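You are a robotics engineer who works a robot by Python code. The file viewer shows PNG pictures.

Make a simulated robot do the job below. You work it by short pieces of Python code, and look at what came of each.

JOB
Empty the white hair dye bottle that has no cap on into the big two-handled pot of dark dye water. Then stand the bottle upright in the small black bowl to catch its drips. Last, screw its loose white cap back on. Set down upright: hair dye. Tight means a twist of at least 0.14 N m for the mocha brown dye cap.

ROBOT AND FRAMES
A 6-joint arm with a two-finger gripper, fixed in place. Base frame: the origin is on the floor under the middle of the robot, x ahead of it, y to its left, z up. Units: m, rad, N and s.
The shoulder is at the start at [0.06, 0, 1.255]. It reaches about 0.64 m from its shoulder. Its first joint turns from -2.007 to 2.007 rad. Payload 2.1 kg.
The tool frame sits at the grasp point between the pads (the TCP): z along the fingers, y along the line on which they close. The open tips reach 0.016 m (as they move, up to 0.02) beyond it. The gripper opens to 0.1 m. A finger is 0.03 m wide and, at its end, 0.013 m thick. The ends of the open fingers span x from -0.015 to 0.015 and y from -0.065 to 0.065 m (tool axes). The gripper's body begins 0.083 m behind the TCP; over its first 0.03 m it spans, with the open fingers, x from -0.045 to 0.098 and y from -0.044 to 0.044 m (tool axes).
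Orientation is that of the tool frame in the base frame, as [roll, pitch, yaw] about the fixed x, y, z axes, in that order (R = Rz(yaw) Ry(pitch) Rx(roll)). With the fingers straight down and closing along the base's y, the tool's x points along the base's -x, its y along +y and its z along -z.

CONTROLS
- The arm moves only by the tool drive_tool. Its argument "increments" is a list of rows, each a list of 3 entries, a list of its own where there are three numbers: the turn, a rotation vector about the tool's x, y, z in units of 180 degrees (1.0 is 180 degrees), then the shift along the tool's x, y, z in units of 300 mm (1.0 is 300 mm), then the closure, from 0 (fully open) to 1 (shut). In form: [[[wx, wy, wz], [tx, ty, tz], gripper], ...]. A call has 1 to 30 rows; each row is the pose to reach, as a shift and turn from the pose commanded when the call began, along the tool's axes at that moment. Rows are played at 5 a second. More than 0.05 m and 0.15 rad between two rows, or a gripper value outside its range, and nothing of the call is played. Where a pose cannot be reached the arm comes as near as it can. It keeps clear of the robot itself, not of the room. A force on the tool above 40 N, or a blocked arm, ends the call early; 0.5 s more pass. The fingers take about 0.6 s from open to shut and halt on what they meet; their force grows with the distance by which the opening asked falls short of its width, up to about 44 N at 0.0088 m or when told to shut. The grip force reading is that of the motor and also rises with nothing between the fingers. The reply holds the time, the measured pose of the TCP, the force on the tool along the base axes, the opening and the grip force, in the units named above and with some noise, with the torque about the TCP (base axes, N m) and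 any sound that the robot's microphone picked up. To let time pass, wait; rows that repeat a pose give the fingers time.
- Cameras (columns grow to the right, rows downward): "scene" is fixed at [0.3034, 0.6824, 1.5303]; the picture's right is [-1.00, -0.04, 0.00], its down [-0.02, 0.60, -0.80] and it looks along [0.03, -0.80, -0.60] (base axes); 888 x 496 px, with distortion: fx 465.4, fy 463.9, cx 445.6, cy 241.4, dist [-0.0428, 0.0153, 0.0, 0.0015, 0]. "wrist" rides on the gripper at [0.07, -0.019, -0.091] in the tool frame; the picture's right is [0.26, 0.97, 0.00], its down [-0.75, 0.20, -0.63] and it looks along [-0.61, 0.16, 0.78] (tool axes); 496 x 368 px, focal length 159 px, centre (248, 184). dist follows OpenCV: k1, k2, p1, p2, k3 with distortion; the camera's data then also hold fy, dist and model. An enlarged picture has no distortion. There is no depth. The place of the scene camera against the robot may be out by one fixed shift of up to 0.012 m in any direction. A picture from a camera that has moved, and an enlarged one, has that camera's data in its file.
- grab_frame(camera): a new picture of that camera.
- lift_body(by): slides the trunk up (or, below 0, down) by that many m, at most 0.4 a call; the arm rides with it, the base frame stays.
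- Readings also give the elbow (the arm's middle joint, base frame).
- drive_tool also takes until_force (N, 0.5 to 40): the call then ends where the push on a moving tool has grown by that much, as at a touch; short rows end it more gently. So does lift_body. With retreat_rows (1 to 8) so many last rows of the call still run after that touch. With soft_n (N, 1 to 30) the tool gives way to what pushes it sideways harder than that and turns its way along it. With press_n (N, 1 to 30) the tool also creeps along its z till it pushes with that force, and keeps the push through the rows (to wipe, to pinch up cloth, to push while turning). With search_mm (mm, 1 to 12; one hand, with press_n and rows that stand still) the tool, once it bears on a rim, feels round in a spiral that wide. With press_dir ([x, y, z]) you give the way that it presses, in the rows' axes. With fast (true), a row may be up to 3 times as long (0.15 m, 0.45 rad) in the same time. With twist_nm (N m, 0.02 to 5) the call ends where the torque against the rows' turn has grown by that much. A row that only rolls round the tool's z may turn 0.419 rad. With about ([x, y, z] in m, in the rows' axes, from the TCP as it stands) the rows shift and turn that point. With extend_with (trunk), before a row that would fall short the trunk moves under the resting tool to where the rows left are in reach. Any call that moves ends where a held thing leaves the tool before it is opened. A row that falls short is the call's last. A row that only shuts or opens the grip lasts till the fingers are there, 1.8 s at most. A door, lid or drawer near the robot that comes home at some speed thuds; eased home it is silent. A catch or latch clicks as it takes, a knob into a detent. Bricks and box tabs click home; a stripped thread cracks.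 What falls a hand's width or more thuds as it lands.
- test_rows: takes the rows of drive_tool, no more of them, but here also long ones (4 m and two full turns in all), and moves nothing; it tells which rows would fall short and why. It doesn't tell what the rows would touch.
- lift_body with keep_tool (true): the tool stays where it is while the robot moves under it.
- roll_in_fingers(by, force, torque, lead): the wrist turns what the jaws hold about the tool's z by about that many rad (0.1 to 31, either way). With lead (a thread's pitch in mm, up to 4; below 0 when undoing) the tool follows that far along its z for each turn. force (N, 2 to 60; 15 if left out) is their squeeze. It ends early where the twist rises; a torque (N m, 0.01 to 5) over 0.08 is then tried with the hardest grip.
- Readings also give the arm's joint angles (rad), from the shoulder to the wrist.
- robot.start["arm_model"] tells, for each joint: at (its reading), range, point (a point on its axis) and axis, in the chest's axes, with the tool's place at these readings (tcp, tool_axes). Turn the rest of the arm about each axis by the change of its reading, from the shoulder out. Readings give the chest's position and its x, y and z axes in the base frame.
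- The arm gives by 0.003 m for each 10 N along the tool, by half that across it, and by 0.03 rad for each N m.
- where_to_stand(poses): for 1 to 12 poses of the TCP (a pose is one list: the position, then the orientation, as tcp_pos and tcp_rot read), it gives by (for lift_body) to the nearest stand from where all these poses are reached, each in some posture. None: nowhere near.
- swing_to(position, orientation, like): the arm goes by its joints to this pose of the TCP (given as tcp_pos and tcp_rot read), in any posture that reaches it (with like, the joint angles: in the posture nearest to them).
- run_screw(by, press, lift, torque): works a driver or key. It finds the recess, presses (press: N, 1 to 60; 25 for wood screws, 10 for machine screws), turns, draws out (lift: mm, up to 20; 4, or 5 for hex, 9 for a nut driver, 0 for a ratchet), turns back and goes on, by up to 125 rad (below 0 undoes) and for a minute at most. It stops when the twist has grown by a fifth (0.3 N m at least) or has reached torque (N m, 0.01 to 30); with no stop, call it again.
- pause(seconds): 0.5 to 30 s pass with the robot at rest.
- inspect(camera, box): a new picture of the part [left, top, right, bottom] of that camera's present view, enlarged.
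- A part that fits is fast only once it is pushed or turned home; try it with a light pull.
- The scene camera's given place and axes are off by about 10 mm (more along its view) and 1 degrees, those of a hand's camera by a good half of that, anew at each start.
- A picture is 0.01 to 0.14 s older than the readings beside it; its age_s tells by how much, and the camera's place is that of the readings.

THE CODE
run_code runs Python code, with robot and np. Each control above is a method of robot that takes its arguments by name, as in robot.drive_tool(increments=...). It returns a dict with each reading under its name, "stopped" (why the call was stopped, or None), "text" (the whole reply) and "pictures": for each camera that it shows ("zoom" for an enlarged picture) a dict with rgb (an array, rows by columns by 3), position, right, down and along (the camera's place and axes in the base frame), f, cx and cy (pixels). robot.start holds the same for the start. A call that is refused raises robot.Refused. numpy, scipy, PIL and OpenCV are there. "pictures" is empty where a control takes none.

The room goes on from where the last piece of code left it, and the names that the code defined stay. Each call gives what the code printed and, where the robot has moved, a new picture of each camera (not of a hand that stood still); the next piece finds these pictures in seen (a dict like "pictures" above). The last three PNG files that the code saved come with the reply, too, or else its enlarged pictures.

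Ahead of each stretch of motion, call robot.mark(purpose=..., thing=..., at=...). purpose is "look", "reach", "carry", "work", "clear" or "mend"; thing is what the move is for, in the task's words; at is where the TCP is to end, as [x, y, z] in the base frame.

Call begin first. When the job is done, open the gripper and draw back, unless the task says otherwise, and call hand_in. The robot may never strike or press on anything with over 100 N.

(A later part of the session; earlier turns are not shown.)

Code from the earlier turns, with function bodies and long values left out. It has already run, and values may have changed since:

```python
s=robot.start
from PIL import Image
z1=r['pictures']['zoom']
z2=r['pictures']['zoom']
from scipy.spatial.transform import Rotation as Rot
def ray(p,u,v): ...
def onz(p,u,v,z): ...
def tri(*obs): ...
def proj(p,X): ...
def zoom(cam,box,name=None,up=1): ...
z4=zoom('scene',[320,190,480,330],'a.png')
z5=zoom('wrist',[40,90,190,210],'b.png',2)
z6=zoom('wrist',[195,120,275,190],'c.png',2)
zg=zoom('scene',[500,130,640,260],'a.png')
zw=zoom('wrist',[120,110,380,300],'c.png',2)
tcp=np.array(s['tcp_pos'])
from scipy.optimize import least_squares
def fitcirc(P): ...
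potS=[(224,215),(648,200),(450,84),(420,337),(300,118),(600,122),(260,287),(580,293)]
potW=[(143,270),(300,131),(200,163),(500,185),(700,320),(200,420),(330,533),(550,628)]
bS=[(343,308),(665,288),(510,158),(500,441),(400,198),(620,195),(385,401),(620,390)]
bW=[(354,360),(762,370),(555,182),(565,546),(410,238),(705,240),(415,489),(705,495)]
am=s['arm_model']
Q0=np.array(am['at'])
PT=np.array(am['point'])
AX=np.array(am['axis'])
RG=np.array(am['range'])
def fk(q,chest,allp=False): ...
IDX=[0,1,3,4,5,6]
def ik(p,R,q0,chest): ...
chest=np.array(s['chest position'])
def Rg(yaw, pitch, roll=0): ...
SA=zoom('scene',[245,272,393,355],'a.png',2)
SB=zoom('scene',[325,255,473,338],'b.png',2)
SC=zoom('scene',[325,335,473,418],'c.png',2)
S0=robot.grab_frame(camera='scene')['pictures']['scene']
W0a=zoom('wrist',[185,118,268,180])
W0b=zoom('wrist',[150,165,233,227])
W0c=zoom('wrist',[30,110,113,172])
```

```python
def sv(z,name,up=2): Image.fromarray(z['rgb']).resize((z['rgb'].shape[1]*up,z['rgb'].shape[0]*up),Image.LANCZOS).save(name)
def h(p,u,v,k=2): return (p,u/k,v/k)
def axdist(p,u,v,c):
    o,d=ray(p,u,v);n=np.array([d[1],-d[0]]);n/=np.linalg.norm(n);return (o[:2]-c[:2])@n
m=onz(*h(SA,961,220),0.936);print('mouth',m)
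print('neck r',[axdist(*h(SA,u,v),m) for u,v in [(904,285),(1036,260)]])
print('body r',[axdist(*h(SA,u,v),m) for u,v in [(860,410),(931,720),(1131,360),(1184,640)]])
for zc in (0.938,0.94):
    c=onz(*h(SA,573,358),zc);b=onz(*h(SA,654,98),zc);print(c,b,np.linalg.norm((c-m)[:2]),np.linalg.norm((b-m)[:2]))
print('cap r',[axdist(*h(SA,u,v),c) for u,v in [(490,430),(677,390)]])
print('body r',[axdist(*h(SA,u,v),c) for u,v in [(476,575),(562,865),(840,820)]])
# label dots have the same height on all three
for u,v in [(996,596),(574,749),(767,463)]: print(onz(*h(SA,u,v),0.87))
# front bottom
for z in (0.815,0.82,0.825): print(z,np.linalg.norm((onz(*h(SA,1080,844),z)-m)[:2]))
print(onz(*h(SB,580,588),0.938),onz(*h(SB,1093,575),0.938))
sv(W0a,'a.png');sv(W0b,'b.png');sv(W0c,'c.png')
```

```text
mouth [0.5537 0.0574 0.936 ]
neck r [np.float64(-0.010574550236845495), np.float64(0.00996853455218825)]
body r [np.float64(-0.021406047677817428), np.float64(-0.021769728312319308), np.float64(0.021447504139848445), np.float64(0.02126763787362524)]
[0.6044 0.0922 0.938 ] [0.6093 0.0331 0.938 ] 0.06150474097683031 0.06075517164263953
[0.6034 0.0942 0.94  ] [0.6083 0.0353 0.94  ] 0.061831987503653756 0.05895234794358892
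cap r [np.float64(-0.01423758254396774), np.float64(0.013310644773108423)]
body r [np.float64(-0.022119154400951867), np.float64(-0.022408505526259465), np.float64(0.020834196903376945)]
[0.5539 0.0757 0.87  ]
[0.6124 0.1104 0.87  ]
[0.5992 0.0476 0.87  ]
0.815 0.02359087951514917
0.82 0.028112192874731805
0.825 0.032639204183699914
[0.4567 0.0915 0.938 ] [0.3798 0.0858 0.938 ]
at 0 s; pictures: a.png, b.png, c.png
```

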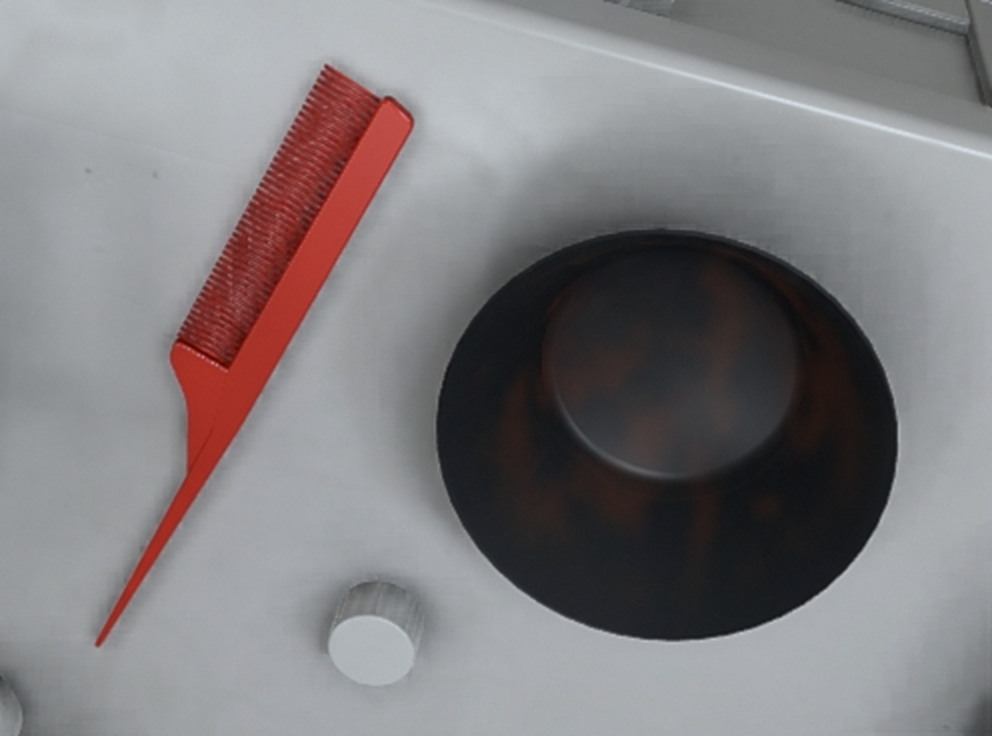

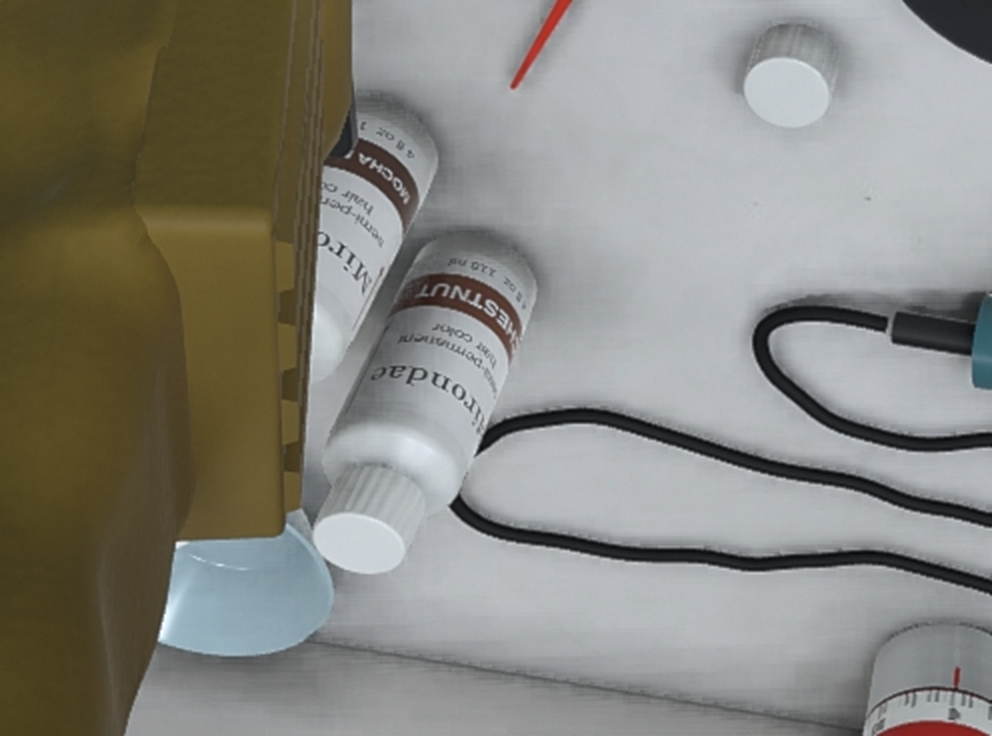

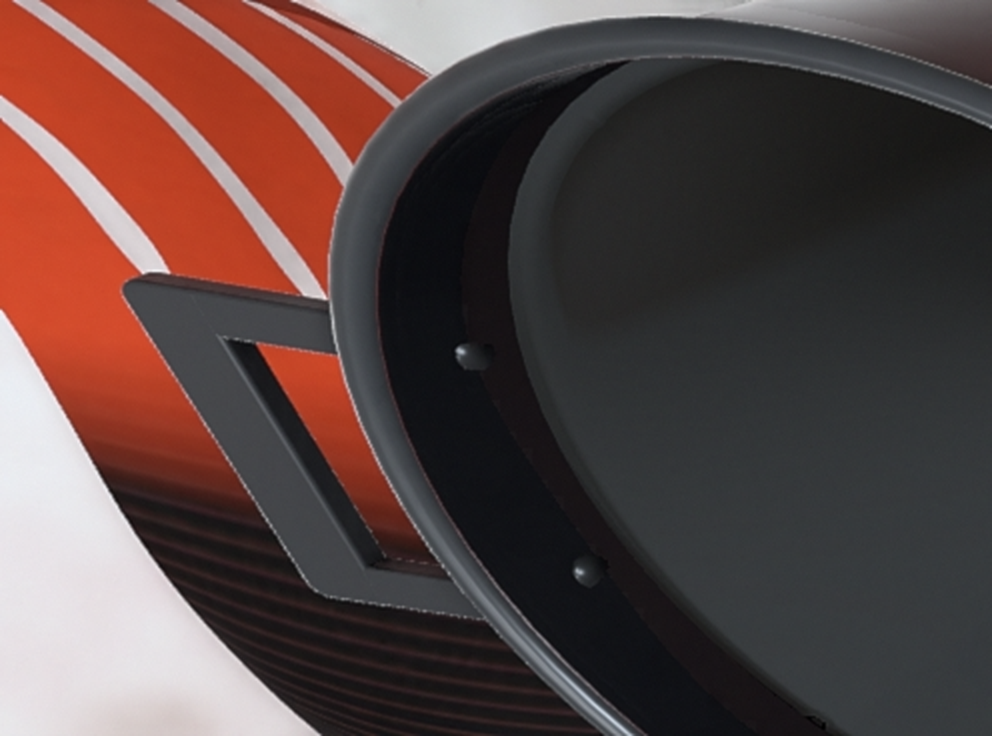

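```python
B=np.array([0.563,0.055,0.0]);POT=np.array([0.44,-0.07,0.955]);BOWL=np.array([0.38,0.256,0.82]);CAP=np.array([0.49,0.185,0.835])
def head(yaw): return np.array([np.cos(np.radians(yaw)),np.sin(np.radians(yaw)),0])
for dz in (-0.2,-0.24,-0.28):
    ch=chest+[0,0,dz];print('dz',dz)
    q=[-.5,1.2,0,1,-1.5,1.1,-1]
    for nm,p,R in [('stage',[.485,.16,.93],Rg(-42,25)),('grasp',B+[0,0,.88]-0.006*head(-45),Rg(-45,18)),('grasp48',B+[0,0,.88]-0.006*head(-48),Rg(-48,18)),('up',[.52,.1,1.04],Rg(-45,18)),('pre',[.48,-.03,1.05],Rg(-50,18)),('90',[.48,-.03,1.03],Rg(-50,18,90)),('165',[.455,-.06,1.06],Rg(-50,10,165)),
       ('bowl',BOWL+[0,0,.15],Rg(0,18)),('bowl',BOWL+[0,0,.065],Rg(0,18)),('bowl-20',BOWL+[0,0,.065],Rg(-20,18)),('bowl-30',BOWL+[0,0,.065],Rg(-30,18)),('cap',CAP,Rg(23,73)),('screw',BOWL+[0,0,.12],Rg(23,90))]:
        q,e=ik(np.array(p),R,q,ch);print(nm,q.round(2),round(e,4),fk(q,ch,True)[2][5].round(3))
```

```text
dz -0.2
stage [-0.82  1.23  0.    0.87 -1.2   1.34 -1.09] 0.0 [0.337 0.293 1.023]
grasp [-0.54  1.61  0.    0.46 -1.4   1.21 -1.15] 0.0 [0.411 0.207 0.948]
grasp48 [-0.54  1.68  0.    0.28 -1.35  1.26 -1.24] 0.0062 [0.412 0.209 0.95 ]
up [-0.67  1.42  0.    0.03 -1.24  1.54 -1.71] 0.0117 [0.385 0.259 1.11 ]
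pre [-0.44  1.35  0.    0.03 -1.21  1.64 -1.83] 0.0672 [0.433 0.174 1.139]
90 [-0.44  1.41  0.    0.03 -1.22  1.63 -0.2 ] 0.0694 [0.436 0.177 1.114]
165 [-0.42  1.4   0.    0.03 -1.35  1.67  1.12] 0.0943 [0.44  0.167 1.121]
bowl [-0.56  1.23  0.    0.03 -0.01  1.26  3.  ] 0.2252 [0.397 0.211 1.189]
bowl [-0.52  1.58  0.    0.03  0.15  0.85  3.  ] 0.2322 [0.424 0.208 1.045]
bowl-20 [-1.21  1.84  0.    0.03  1.87 -1.61  1.85] 0.0368 [0.201 0.377 0.938]
bowl-30 [-1.2   1.81  0.    0.03  1.92 -1.68  1.88] 0.0132 [0.206 0.378 0.948]
cap [-0.49  1.07  0.    1.14  2.86 -0.59  0.31] 0.0294 [0.4   0.179 1.036]
screw [-0.82  0.88  0.    0.95  2.86 -1.27  0.5 ] 0.0547 [0.325 0.284 1.148]
dz -0.24
stage [-0.82  1.13  0.    0.89 -1.18  1.37 -1.17] 0.0 [0.337 0.293 1.023]
grasp [-0.54  1.39  0.    0.72 -1.41  1.2  -1.1 ] 0.0 [0.411 0.207 0.948]
grasp48 [-0.54  1.59  0.    0.28 -1.32  1.3  -1.33] 0.0006 [0.418 0.214 0.948]
up [-0.67  1.33  0.    0.03 -1.24  1.56 -1.81] 0.0069 [0.38  0.254 1.11 ]
pre [-0.44  1.24  0.    0.03 -1.19  1.65 -1.94] 0.0603 [0.422 0.167 1.146]
90 [-0.44  1.29  0.    0.03 -1.2   1.64 -0.31] 0.0641 [0.428 0.171 1.123]
165 [-0.41  1.26  0.    0.03 -1.31  1.67  0.98] 0.0882 [0.429 0.159 1.137]
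bowl [-0.59  1.1   0.    0.03 -0.07  1.36  3.  ] 0.2168 [0.374 0.209 1.198]
bowl [-0.54  1.39  0.    0.03  0.07  1.1   3.  ] 0.2312 [0.416 0.211 1.083]
bowl-20 [-0.5   1.38  0.    0.03  0.02  1.13  3.  ] 0.274 [0.422 0.198 1.089]
bowl-30 [-0.49  1.36  0.    0.03 -0.03  1.17  3.  ] 0.298 [0.423 0.194 1.097]
cap [-0.36  1.05  0.    0.94  0.1   0.84  3.  ] 0.0158 [0.434 0.141 1.043]
screw [-0.52  0.77  0.    0.96  0.19  1.33  3.  ] 0.0656 [0.387 0.187 1.147]
dz -0.28
stage [-0.82  1.05  0.    0.84 -1.16  1.42 -1.29] 0.0 [0.337 0.293 1.023]
grasp [-0.54  1.25  0.    0.81 -1.4   1.21 -1.16] 0.0 [0.411 0.207 0.948]
grasp48 [-0.54  1.37  0.    0.54 -1.33  1.29 -1.29] 0.0 [0.419 0.215 0.948]
up [-0.67  1.01  0.    0.51 -1.25  1.48 -1.66] 0.0 [0.372 0.248 1.108]
pre [-0.43  0.42  0.    1.52 -1.36  1.22 -1.28] 0.0 [0.345 0.13  1.118]
90 [-0.43  0.44  0.    1.58 -1.39  1.2   0.38] 0.0 [0.346 0.13  1.098]
165 [-0.4   0.28  0.    1.83 -1.57  1.22  1.82] 0.0 [0.316 0.106 1.098]
bowl [-1.16  0.43  0.    1.94 -1.63  1.06 -0.82] 0.0 [0.171 0.256 1.038]
bowl [-1.16  0.71  0.    1.98 -1.8   1.11 -0.47] 0.0 [0.171 0.256 0.953]
bowl-20 [-1.21  0.93  0.    1.47 -1.36  1.33 -0.77] 0.0 [0.183 0.328 0.953]
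bowl-30 [-1.2   1.1   0.    1.11 -1.23  1.51 -0.92] 0.0 [0.199 0.361 0.953]
cap [-0.45  0.99  0.    0.86 -0.09  0.99 -3.  ] 0.0153 [0.42  0.174 1.043]
screw [-0.68  1.    0.    0.28 -0.    1.79 -2.87] 0.0188 [0.359 0.239 1.154]
at 0 s; pictures: none, as the robot has not moved
```

```python
from scipy.interpolate import CubicSpline, PchipInterpolator
_ik=ik
def ik(p,R,q0,chest):
    q0=np.array(q0,float).copy();q0[3]=max(q0[3],0.6);return _ik(np.array(p,float),R,q0,chest)
def RofR(r): return Rot.from_euler('xyz',r['tcp_rot']).as_matrix()
ST={'p':np.array(s['tcp_pos']),'R':RofR(s),'r':s}
def show(r):
    print(r['text'])
def rows_for(way):
    p0,R0=ST['p'],ST['R']
    return [[(Rot.from_matrix(R0.T@R).as_rotvec()/np.pi).tolist(),(R0.T@(np.array(p)-p0)/0.3).tolist(),float(np.clip(1-w/0.1,0,1))] for p,R,w in way]
def steps(way):
    P=[(ST['p'],ST['R'])]+[(np.array(p),R) for p,R,w in way]
    return max(np.linalg.norm(a[0]-b[0]) for a,b in zip(P,P[1:])),max(Rot.from_matrix(a[1].T@b[1]).magnitude() for a,b in zip(P,P[1:]))
def go(way,**kw):
    r=robot.drive_tool(increments=rows_for(way),**kw)
    if r['stopped'] or any(k in kw for k in ('press_n','soft_n')):
        ST.update(p=np.array(r['tcp_pos']),R=RofR(r))
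    else:
        ST.update(p=np.array(way[-1][0],float),R=way[-1][1])
    ST['r']=r;show(r)
    print('err',np.array(r['tcp_pos'])-way[-1][0],Rot.from_matrix(RofR(r)@way[-1][1].T).as_rotvec())
    return r
def ease(n,a=0.25):
    t=(np.arange(n*20)+.5)/(n*20);v=np.minimum(1,np.minimum(t,1-t)/a);c=np.cumsum(v);c/=c[-1];return c[19::20]
def preview(way,q,ch,every=1):
    for i,(p,R,w) in enumerate(way):
        q,e=ik(p,R,q,ch)
        if i%every==0 or i==len(way)-1 or e>1e-3: print(i,np.array(p).round(3),q.round(2),round(e,4),fk(q,ch,True)[2][5].round(3))
    return q
def stage_path(p0):
    u=[0,.5,1]
    P=CubicSpline(u,[p0,[.37,.225,.975],[.485,.16,.935]],bc_type='natural')
    R0=Rg(-180,90);R1=Rg(-42,25)
    way=[]
    for t in ease(26,0.2):
        # heading of the fingers swings from outward to the bottle while the hand rolls camera-up
        yaw=10+(-42-10)*t;pit=90+(25-90)*t;roll=170*(1-t)
        way.append((P(t),Rg(yaw,pit,190*(1-t)),0.1+(0.05-0.1)*t))
    return way
way=stage_path(ST['p']+[0,0,-.27])
print(Rot.from_matrix(Rg(10,90,190).T@ST['R']).magnitude())
preview(way,s['joint angles'],chest+[0,0,-.27],2)
print(max(Rot.from_matrix(a[1].T@b[1]).magnitude() for a,b in zip(way,way[1:])))
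```

```text
0.0013049244133077796
0 [0.206 0.227 0.968] [-1.    0.17  0.    1.58 -0.    1.39  0.99] 0.0 [0.205 0.227 1.188]
2 [0.219 0.228 0.969] [-0.99  0.18  0.    1.56 -0.04  1.37  0.9 ] 0.0 [0.209 0.227 1.189]
4 [0.246 0.23  0.972] [-0.97  0.21  0.    1.52 -0.11  1.33  0.71] 0.0 [0.217 0.228 1.19 ]
6 [0.279 0.232 0.975] [-0.95  0.25  0.    1.46 -0.21  1.29  0.49] 0.0 [0.227 0.233 1.189]
8 [0.311 0.232 0.977] [-0.94  0.31  0.    1.41 -0.32  1.26  0.27] 0.0 [0.236 0.24  1.183]
10 [0.342 0.23  0.977] [-0.93  0.38  0.    1.36 -0.44  1.23  0.07] 0.0 [0.246 0.248 1.174]
12 [0.37  0.225 0.975] [-0.92  0.45  0.    1.31 -0.56  1.21 -0.13] 0.0 [0.256 0.258 1.161]
14 [0.396 0.217 0.971] [-0.91  0.53  0.    1.27 -0.7   1.21 -0.31] 0.0 [0.267 0.266 1.142]
16 [0.419 0.206 0.964] [-0.9   0.62  0.    1.23 -0.82  1.22 -0.5 ] 0.0 [0.279 0.274 1.12 ]
18 [0.441 0.193 0.956] [-0.88  0.72  0.    1.17 -0.95  1.26 -0.7 ] 0.0 [0.294 0.281 1.094]
20 [0.461 0.178 0.947] [-0.85  0.85  0.    1.07 -1.05  1.31 -0.93] 0.0 [0.311 0.287 1.065]
22 [0.476 0.167 0.939] [-0.83  0.97  0.    0.95 -1.13  1.37 -1.14] 0.0 [0.327 0.291 1.042]
24 [0.484 0.161 0.935] [-0.82  1.05  0.    0.86 -1.16  1.41 -1.25] 0.0 [0.336 0.293 1.029]
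25 [0.485 0.16  0.935] [-0.82  1.06  0.    0.85 -1.16  1.41 -1.27] 0.0 [0.337 0.293 1.028]
0.14939691235825717
at 0 s; pictures: none, as the robot has not moved
```

```python
robot.mark(purpose='reach',thing='white hair dye bottle with no cap',at=[0.485,0.16,0.935])
r=robot.lift_body(by=-0.27);show(r)
ST.update(p=ST['p']+[0,0,-.27],r=r)
W1=robot.grab_frame(camera='wrist')['pictures']['wrist']
sv(W1,'a.png')
```

```text
time: 3.6
tcp_pos: [0.204, 0.2269, 0.968]
tcp_rot: [3.141, -0.001, 3.141]
wrist_force: [-0.7, 0.7, -0.9]
torque: [0.01, 0.02, -0.01]
width: 0.1001
finger_force: 0.1
joint angles: [-1.005, 0.166, 0.0, 1.588, 0.0, 1.388, 1.005]
elbow: [0.0963, 0.0566, 1.194]
trunk travel left (down, up): [-0.62, 0.37]
chest position: [-0.0013, 0.0006, 0.9847]
chest axes: [[1.0, 0.0, 0.0], [0.0, 1.0, -0.0003], [0.0, 0.0003, 1.0]]
at 4 s; pictures: scene, wrist, a.png
```

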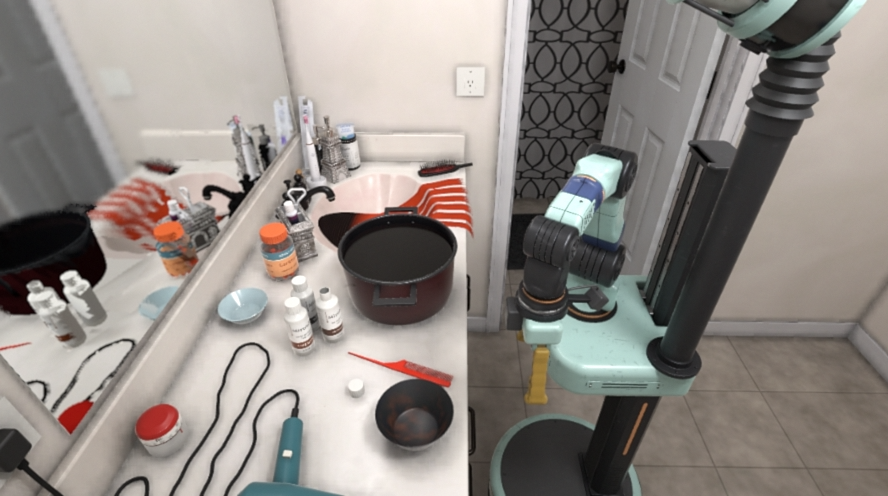

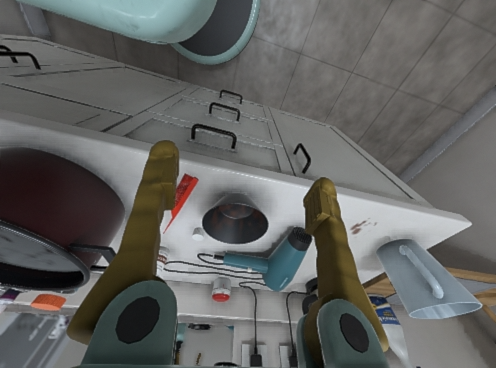

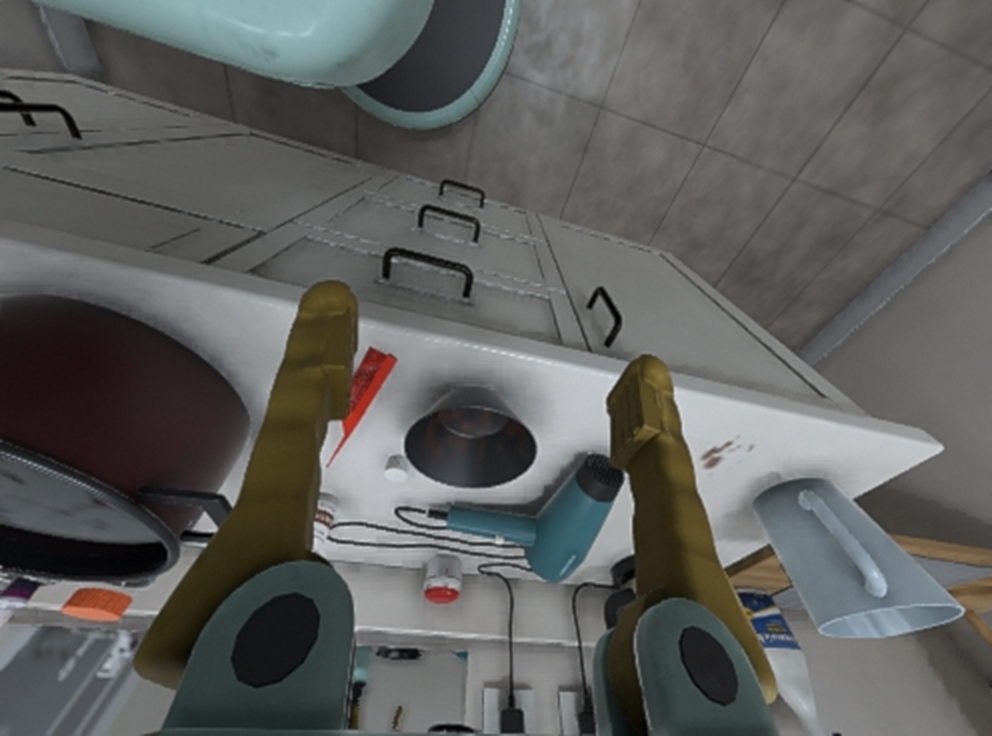

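```python
W1a=zoom('wrist',[140,165,280,255],'a.png',2)
W1b=zoom('wrist',[40,225,140,300],'b.png',2)
S1=zoom('scene',[460,270,660,410],'c.png',2)
r1=r
```

```text
at 4 s; pictures: a.png, b.png, c.png
```

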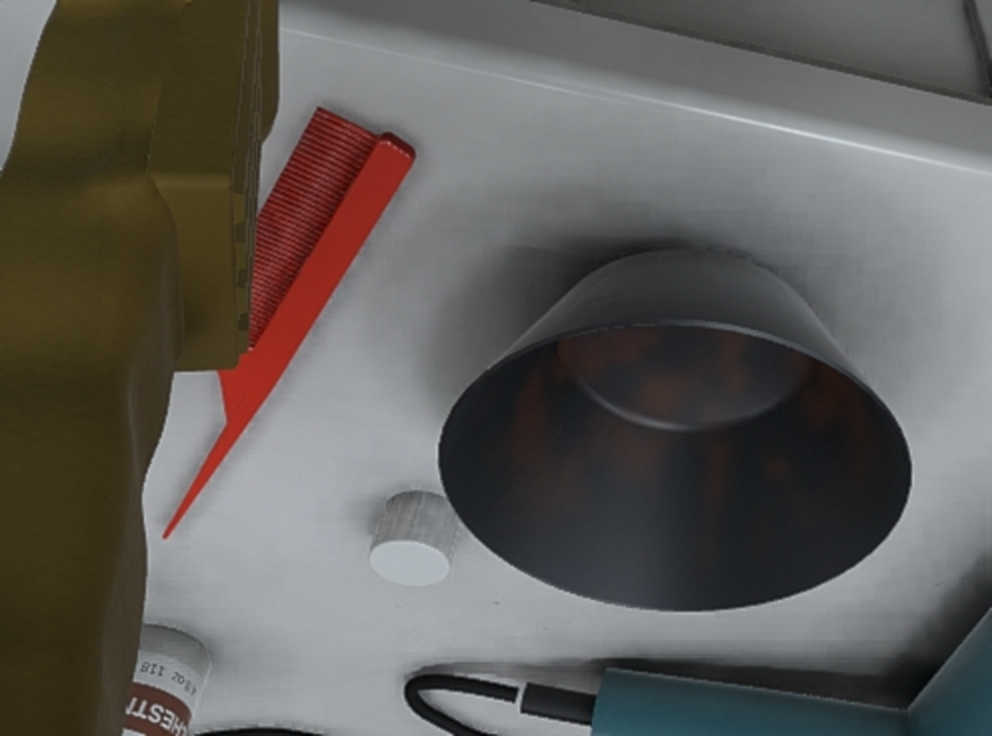

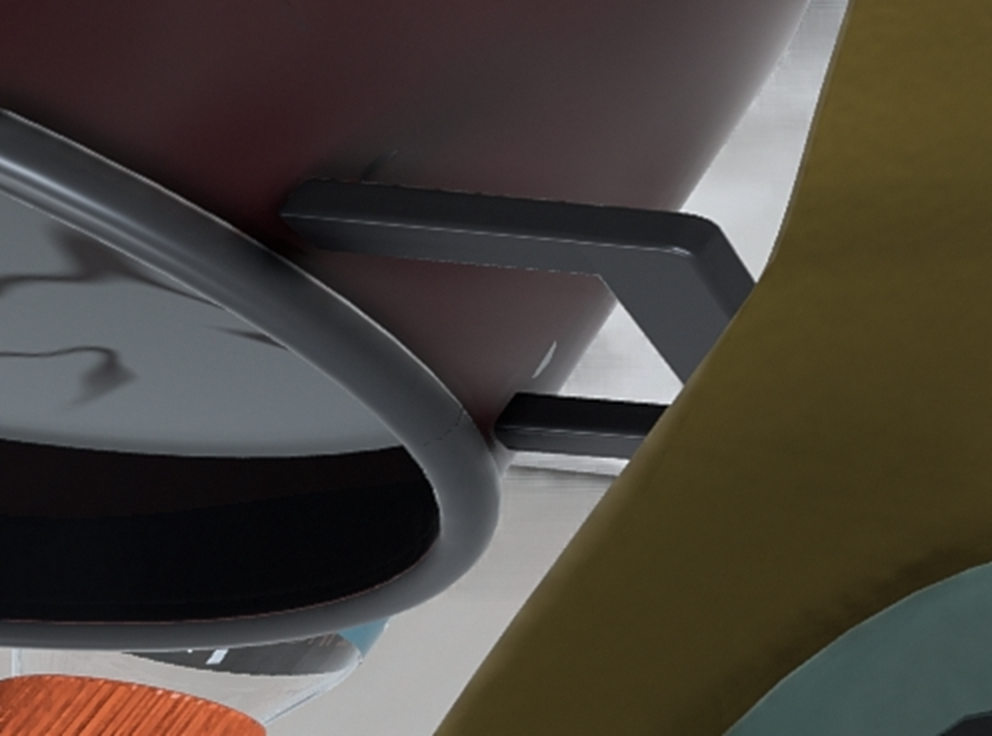

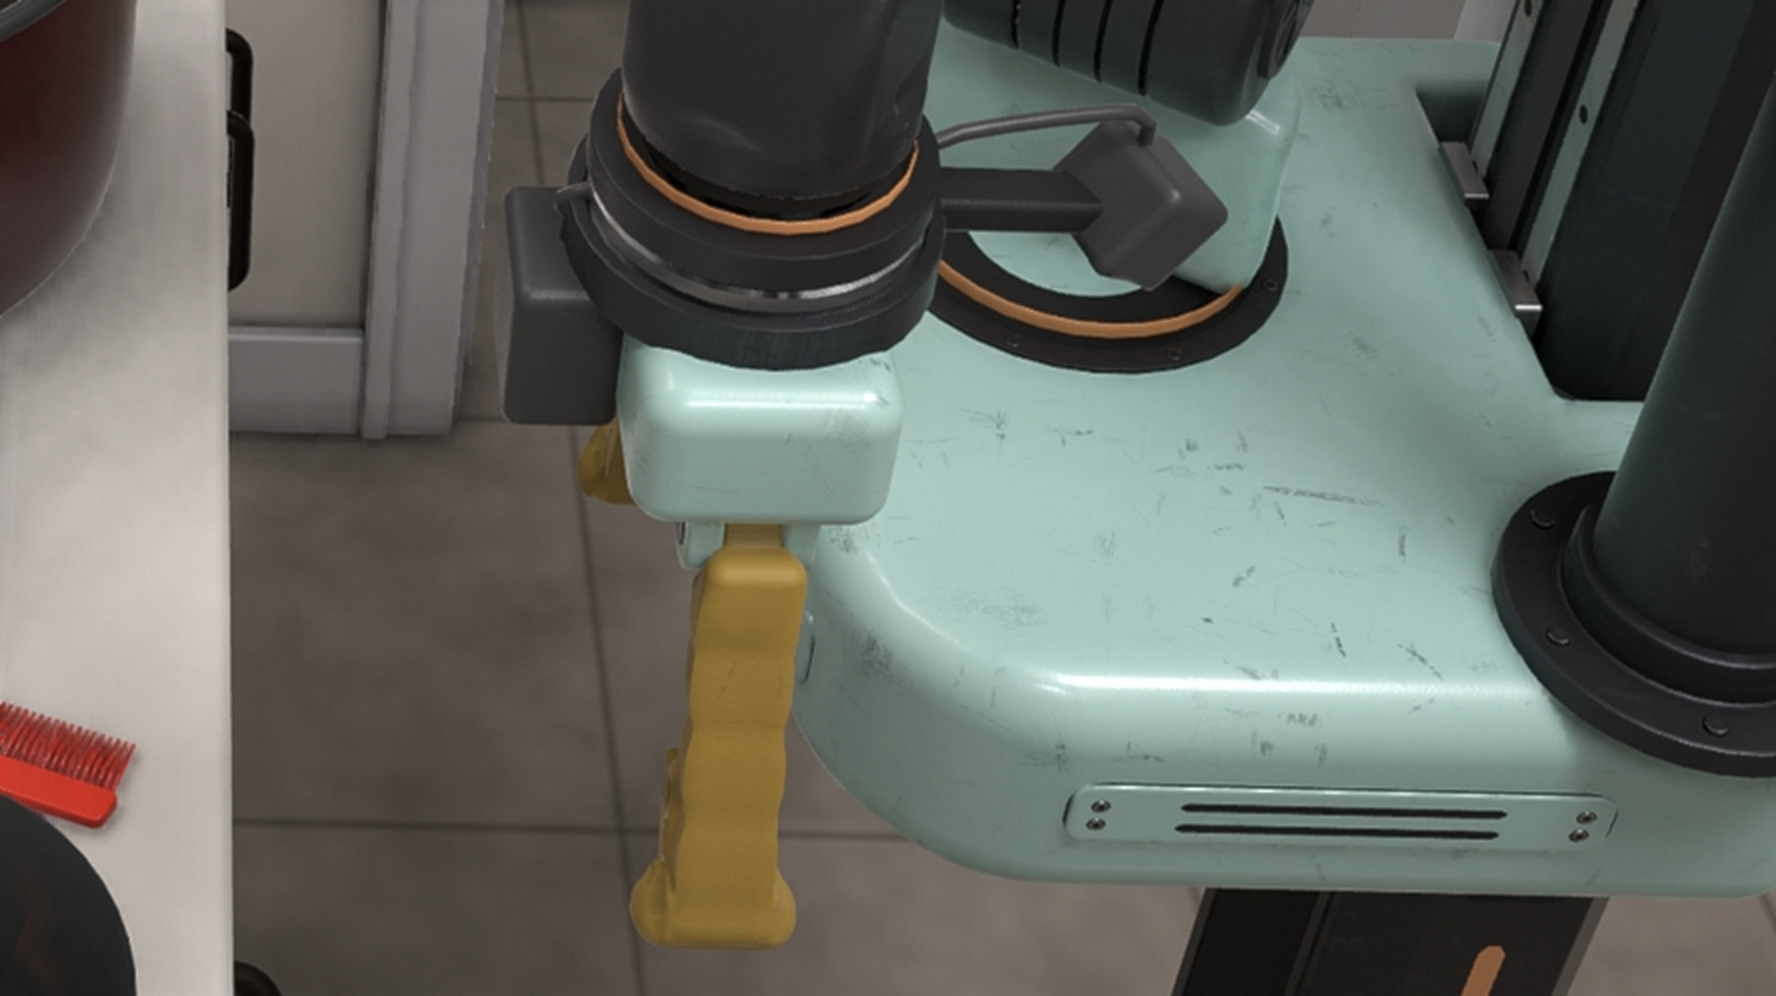

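```python
OBS={
 'combtip':[h(SC,290,209),h(W0a,98,645),h(W1a,165,538)],
 'tooth':[h(SC,1535,483),h(W0a,326,66),h(W1a,318,108)],
 'root':[h(SC,947,378),h(W0a,229,370)],
 'sp1':[h(SC,1260,189),h(W0a,88,171)],
 'sp2':[h(SC,1276,275),h(W0a,155,175)],
 'sp3':[h(SC,7,852),h(W0b,867,198),h(W1a,496,603)],
 'cap':[h(SC,379,595),h(W0a,372,650),h(W1a,410,562)],
 'ches':[h(SA,573,358),h(W0b,359,543)],
 'hin':[h(SB,1027,508),h(W1b,599,275)],
 'riv1':[(z4,491,116),h(W0c,470,356)],
 'riv2':[(z4,404,118),h(W0c,588,571)],
}
FLAT=['sp1','sp2','sp3']
KNOWN=[((zg,422,440),np.array([.2043,.2271+.058,1.2379-.012]),[.001,.004,.004]),((zg,360,232),np.array([.2043,.2271-.058,1.2379-.012]),[.001,.004,.004]),(h(S1,713,925),np.array([.2043,.2271+.058,.968-.012]),[.001,.004,.004])]
def isS(p): return np.linalg.norm(np.array(p['position'])-S0['position'])<1e-3
def cor(p,x=None):
    x=CAL if x is None else x
    d=x[:6] if isS(p) else x[6:12]
    R=np.c_[p['right'],p['down'],p['along']];R2=R@Rot.from_rotvec(d[:3]).as_matrix()
    q=dict(p);q.update(position=np.array(p['position'])+R@d[3:],right=R2[:,0],down=R2[:,1],along=R2[:,2]);return q
def BA():
    global CAL,LM
    names=list(OBS);X0=np.array([tri(*OBS[n])[0] for n in names])
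    def f(x,rep=False):
        res=[x[0:3]/.012,x[3:6]/.011,x[6:9]/.007,x[9:12]/.004];X=x[12:].reshape(-1,3)
        for n,P in zip(names,X):
            es=[]
            for p,u,v in OBS[n]:
                o,d=ray(cor(p,x),u,v);e=np.cross(d,P-o);res.append(e/(0.0004+0.0006*np.linalg.norm(P-o)*(0.3 if isS(p) else 1)));es.append(round(1000*np.linalg.norm(e),1))
            if rep: print(n,P,np.array(es))
        zs=np.array([X[names.index(n),2] for n in FLAT]);res.append((zs-zs.mean())/.0003)
        for (p,u,v),P,sg in KNOWN:
            o,d=ray(cor(p,x),u,v);e=(o+d*((P-o)@d))-P;res.append(e/np.array(sg))
            if rep: print('known',e)
        return np.concatenate(res)
    sol=least_squares(f,np.r_[np.zeros(12),X0.ravel()]);CAL=sol.x[:12];LM=dict(zip(names,sol.x[12:].reshape(-1,3)))
    f(sol.x,True);sd=np.sqrt(np.diag(np.linalg.inv(sol.jac.T@sol.jac)));print('cal',CAL,'\nsd',sd[:15],sol.cost)
BA()
```

```text
combtip [0.5252 0.0961 0.8258] [0.3 0.2 0.4]
tooth [0.322  0.1441 0.8253] [0.1 0.3 0.1]
root [0.4147 0.1284 0.8276] [0.2 0.3]
sp1 [0.3682 0.0848 0.8224] [0.1 0.1]
sp2 [0.3646 0.1025 0.8224] [0.1 0.1]
sp3 [0.5429 0.2135 0.8224] [0.2 0.1 0.3]
cap [0.4921 0.1823 0.8418] [0.2 0.3 0.2]
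ches [0.6122 0.0873 0.947 ] [0. 0.]
hin [0.4022 0.064  0.9421] [0.2 0.2]
riv1 [ 0.4218 -0.1971  0.9319] [0.2 0.4]
riv2 [ 0.4778 -0.1943  0.9309] [0.  0.1]
known [-0.0004 -0.0011  0.0016]
known [-0.     -0.001   0.0017]
known [ 0.0002  0.0003 -0.0003]
cal [ 0.0192  0.001   0.0067 -0.0113  0.0088  0.007   0.0028 -0.0003 -0.0045
  0.0005  0.0001  0.0026] 
sd [0.0048 0.0065 0.0039 0.0042 0.0038 0.0047 0.0034 0.0038 0.0047 0.003
 0.0031 0.0024 0.0025 0.0037 0.0034] 4.5953411672937
at 4 s; pictures: none, as the robot has not moved
```

```python
print('mouth',onz(cor(SA),961/2,220/2,0.944),'handle',onz(cor(SB),290,294,0.942))
way=stage_path(ST['p'])
print(steps(way))
t=robot.test_rows(increments=rows_for(way));print(t['text'])
if steps(way)[1]<0.15:
    r=go(way);r2=r
    W2=robot.grab_frame(camera='wrist')['pictures']['wrist'];sv(W2,'a.png')
```

```text
mouth [0.5626 0.0517 0.944 ] handle [0.4675 0.083  0.942 ]
(np.float64(0.01687312172264321), 0.14939691235825717)
every row is in reach
time: 9.1
tcp_pos: [0.4836, 0.1599, 0.9348]
tcp_rot: [-3.138, -1.136, -0.732]
wrist_force: [0.2, 0.8, -0.8]
torque: [0.01, 0.03, -0.01]
width: 0.0509
finger_force: 0.1
joint angles: [-0.815, 1.033, 0.0, 0.899, -1.168, 1.398, -1.248]
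elbow: [0.1982, 0.1431, 1.0699]
joints allow a turn about the tool's z of: [4.189, -1.745]
trunk travel left (down, up): [-0.62, 0.37]
chest position: [-0.0013, 0.0006, 0.9851]
chest axes: [[1.0, 0.0, 0.0], [0.0, 1.0, -0.0003], [0.0, 0.0003, 1.0]]
err [-0.0014 -0.0001 -0.0002] [ 0.0001 -0.0022  0.0043]
at 9 s; pictures: scene, wrist, a.png
```

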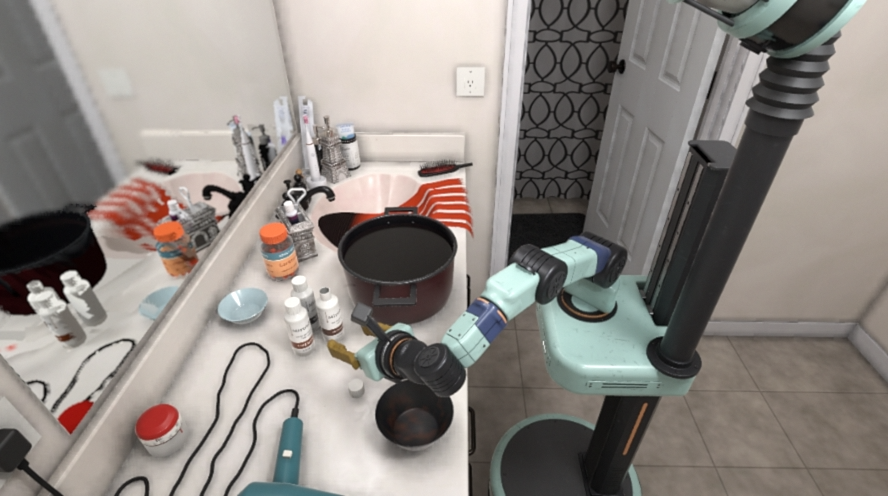

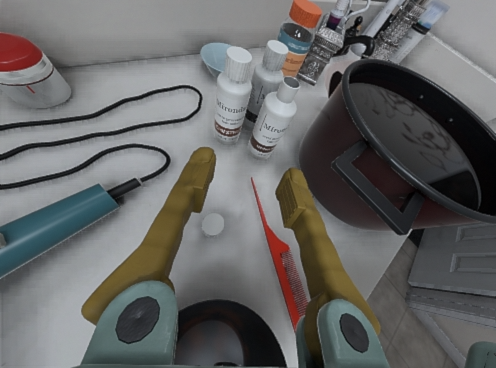

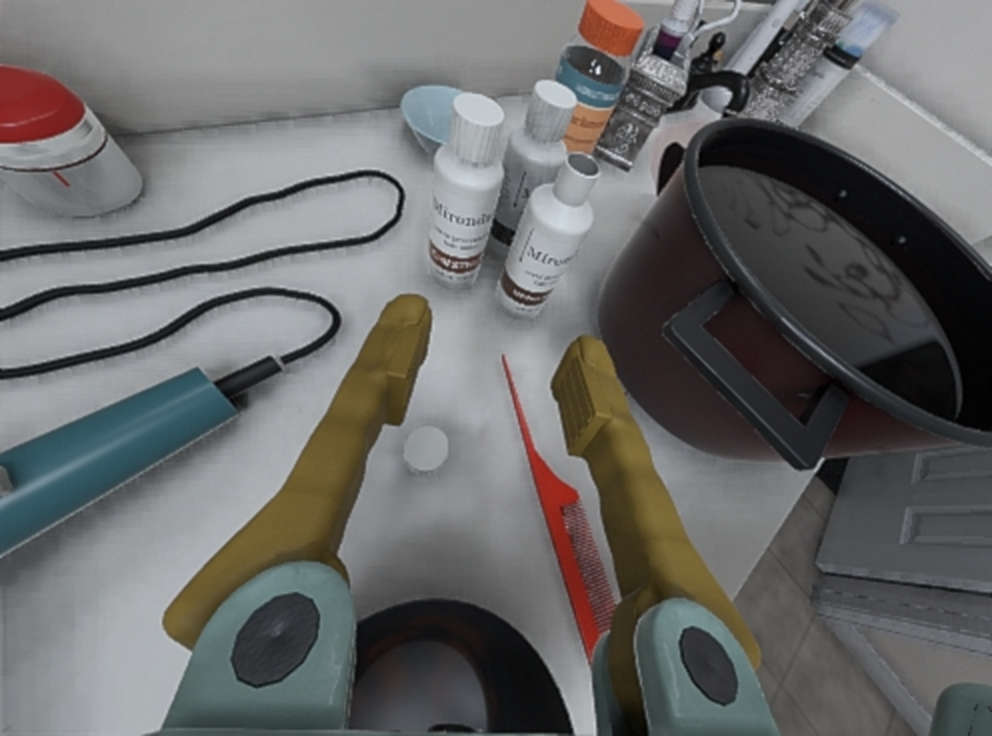

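```python
W2a=zoom('wrist',[180,35,340,165],'a.png',2)
W2b=zoom('wrist',[320,85,470,240],'b.png',2)
W2c=zoom('wrist',[165,140,335,270],'c.png',2)
```

```text
at 9 s; pictures: a.png, b.png, c.png
```

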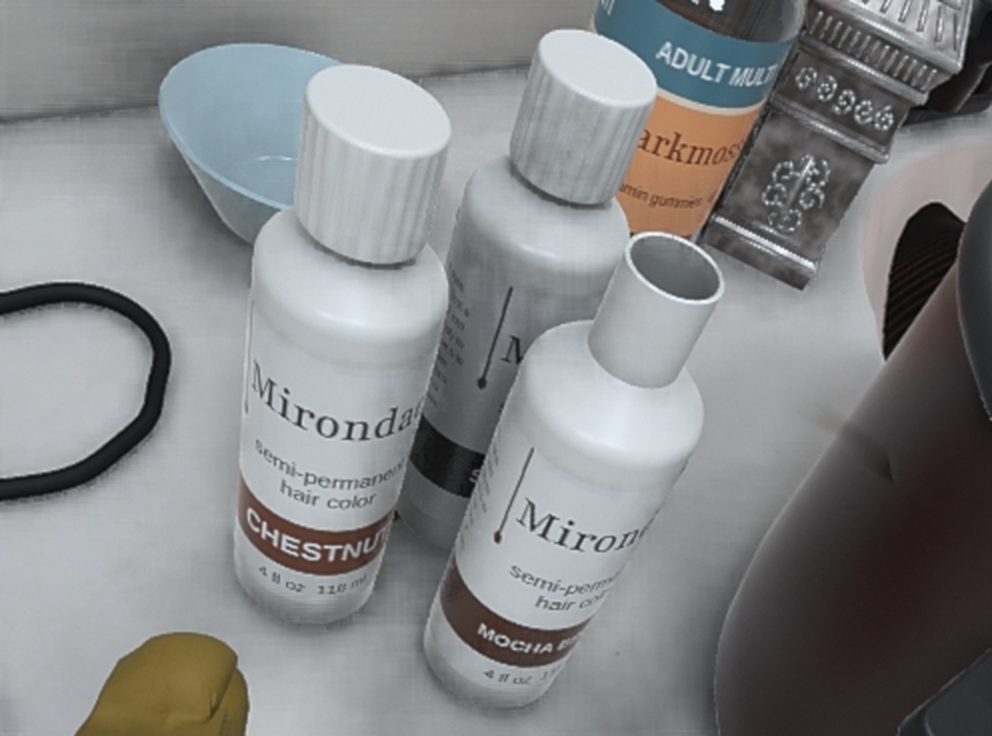

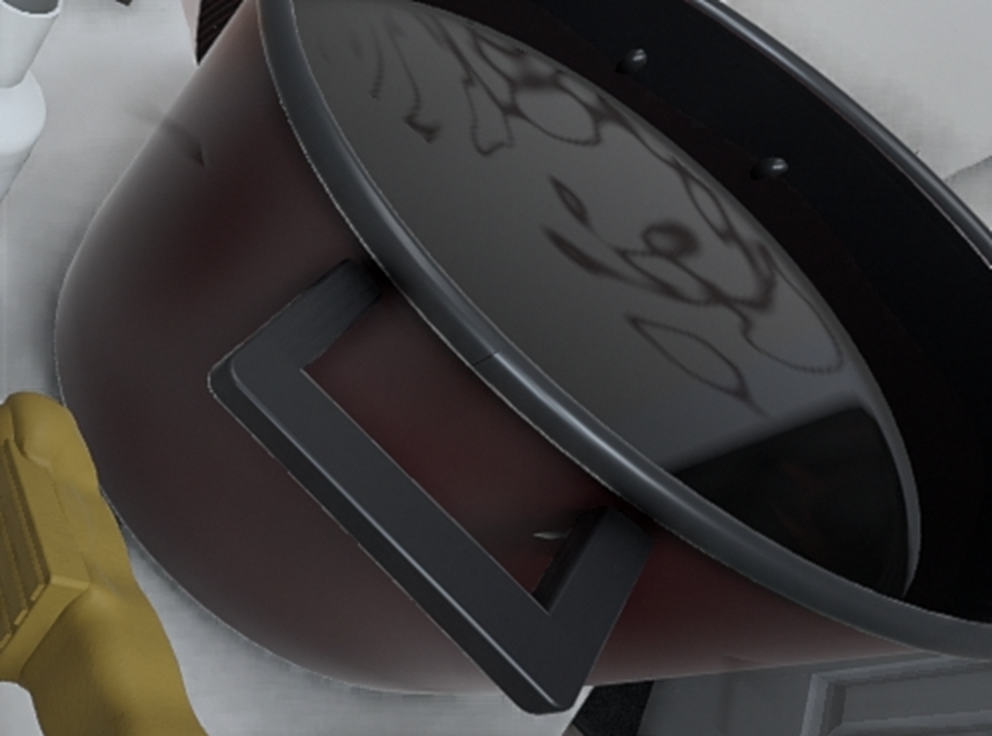

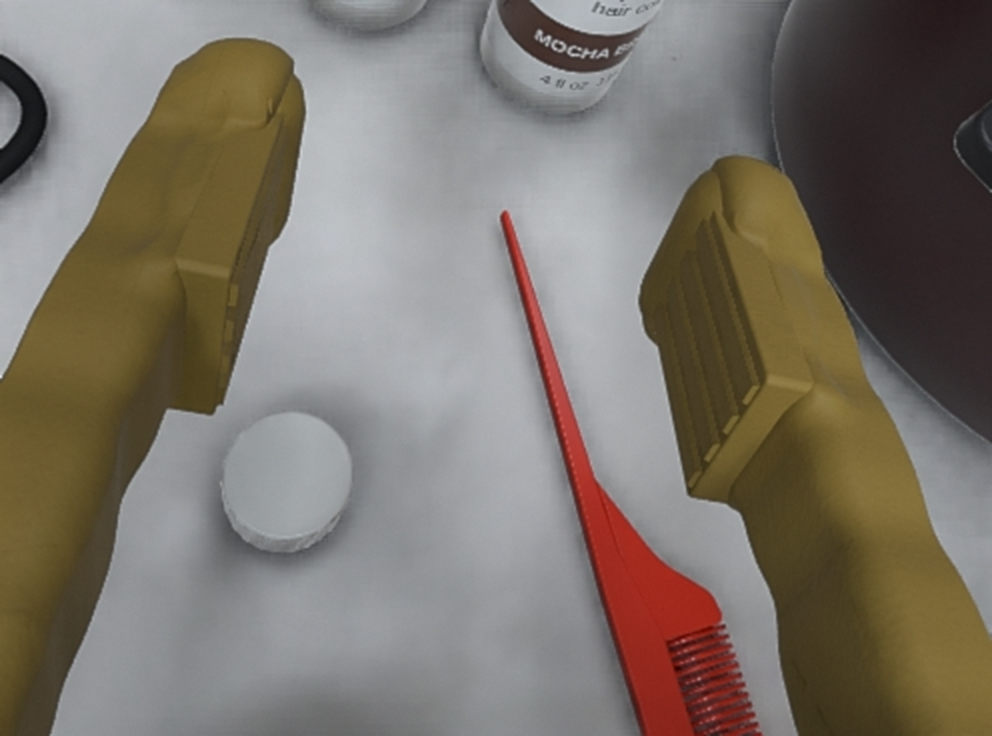

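```python
S2=zoom('scene',[305,300,465,395],'a.png',2)
W2d=zoom('wrist',[155,140,250,220],'b.png',2)
W2e=zoom('wrist',[250,160,345,240],'c.png',2)
```

```text
at 9 s; pictures: a.png, b.png, c.png
```

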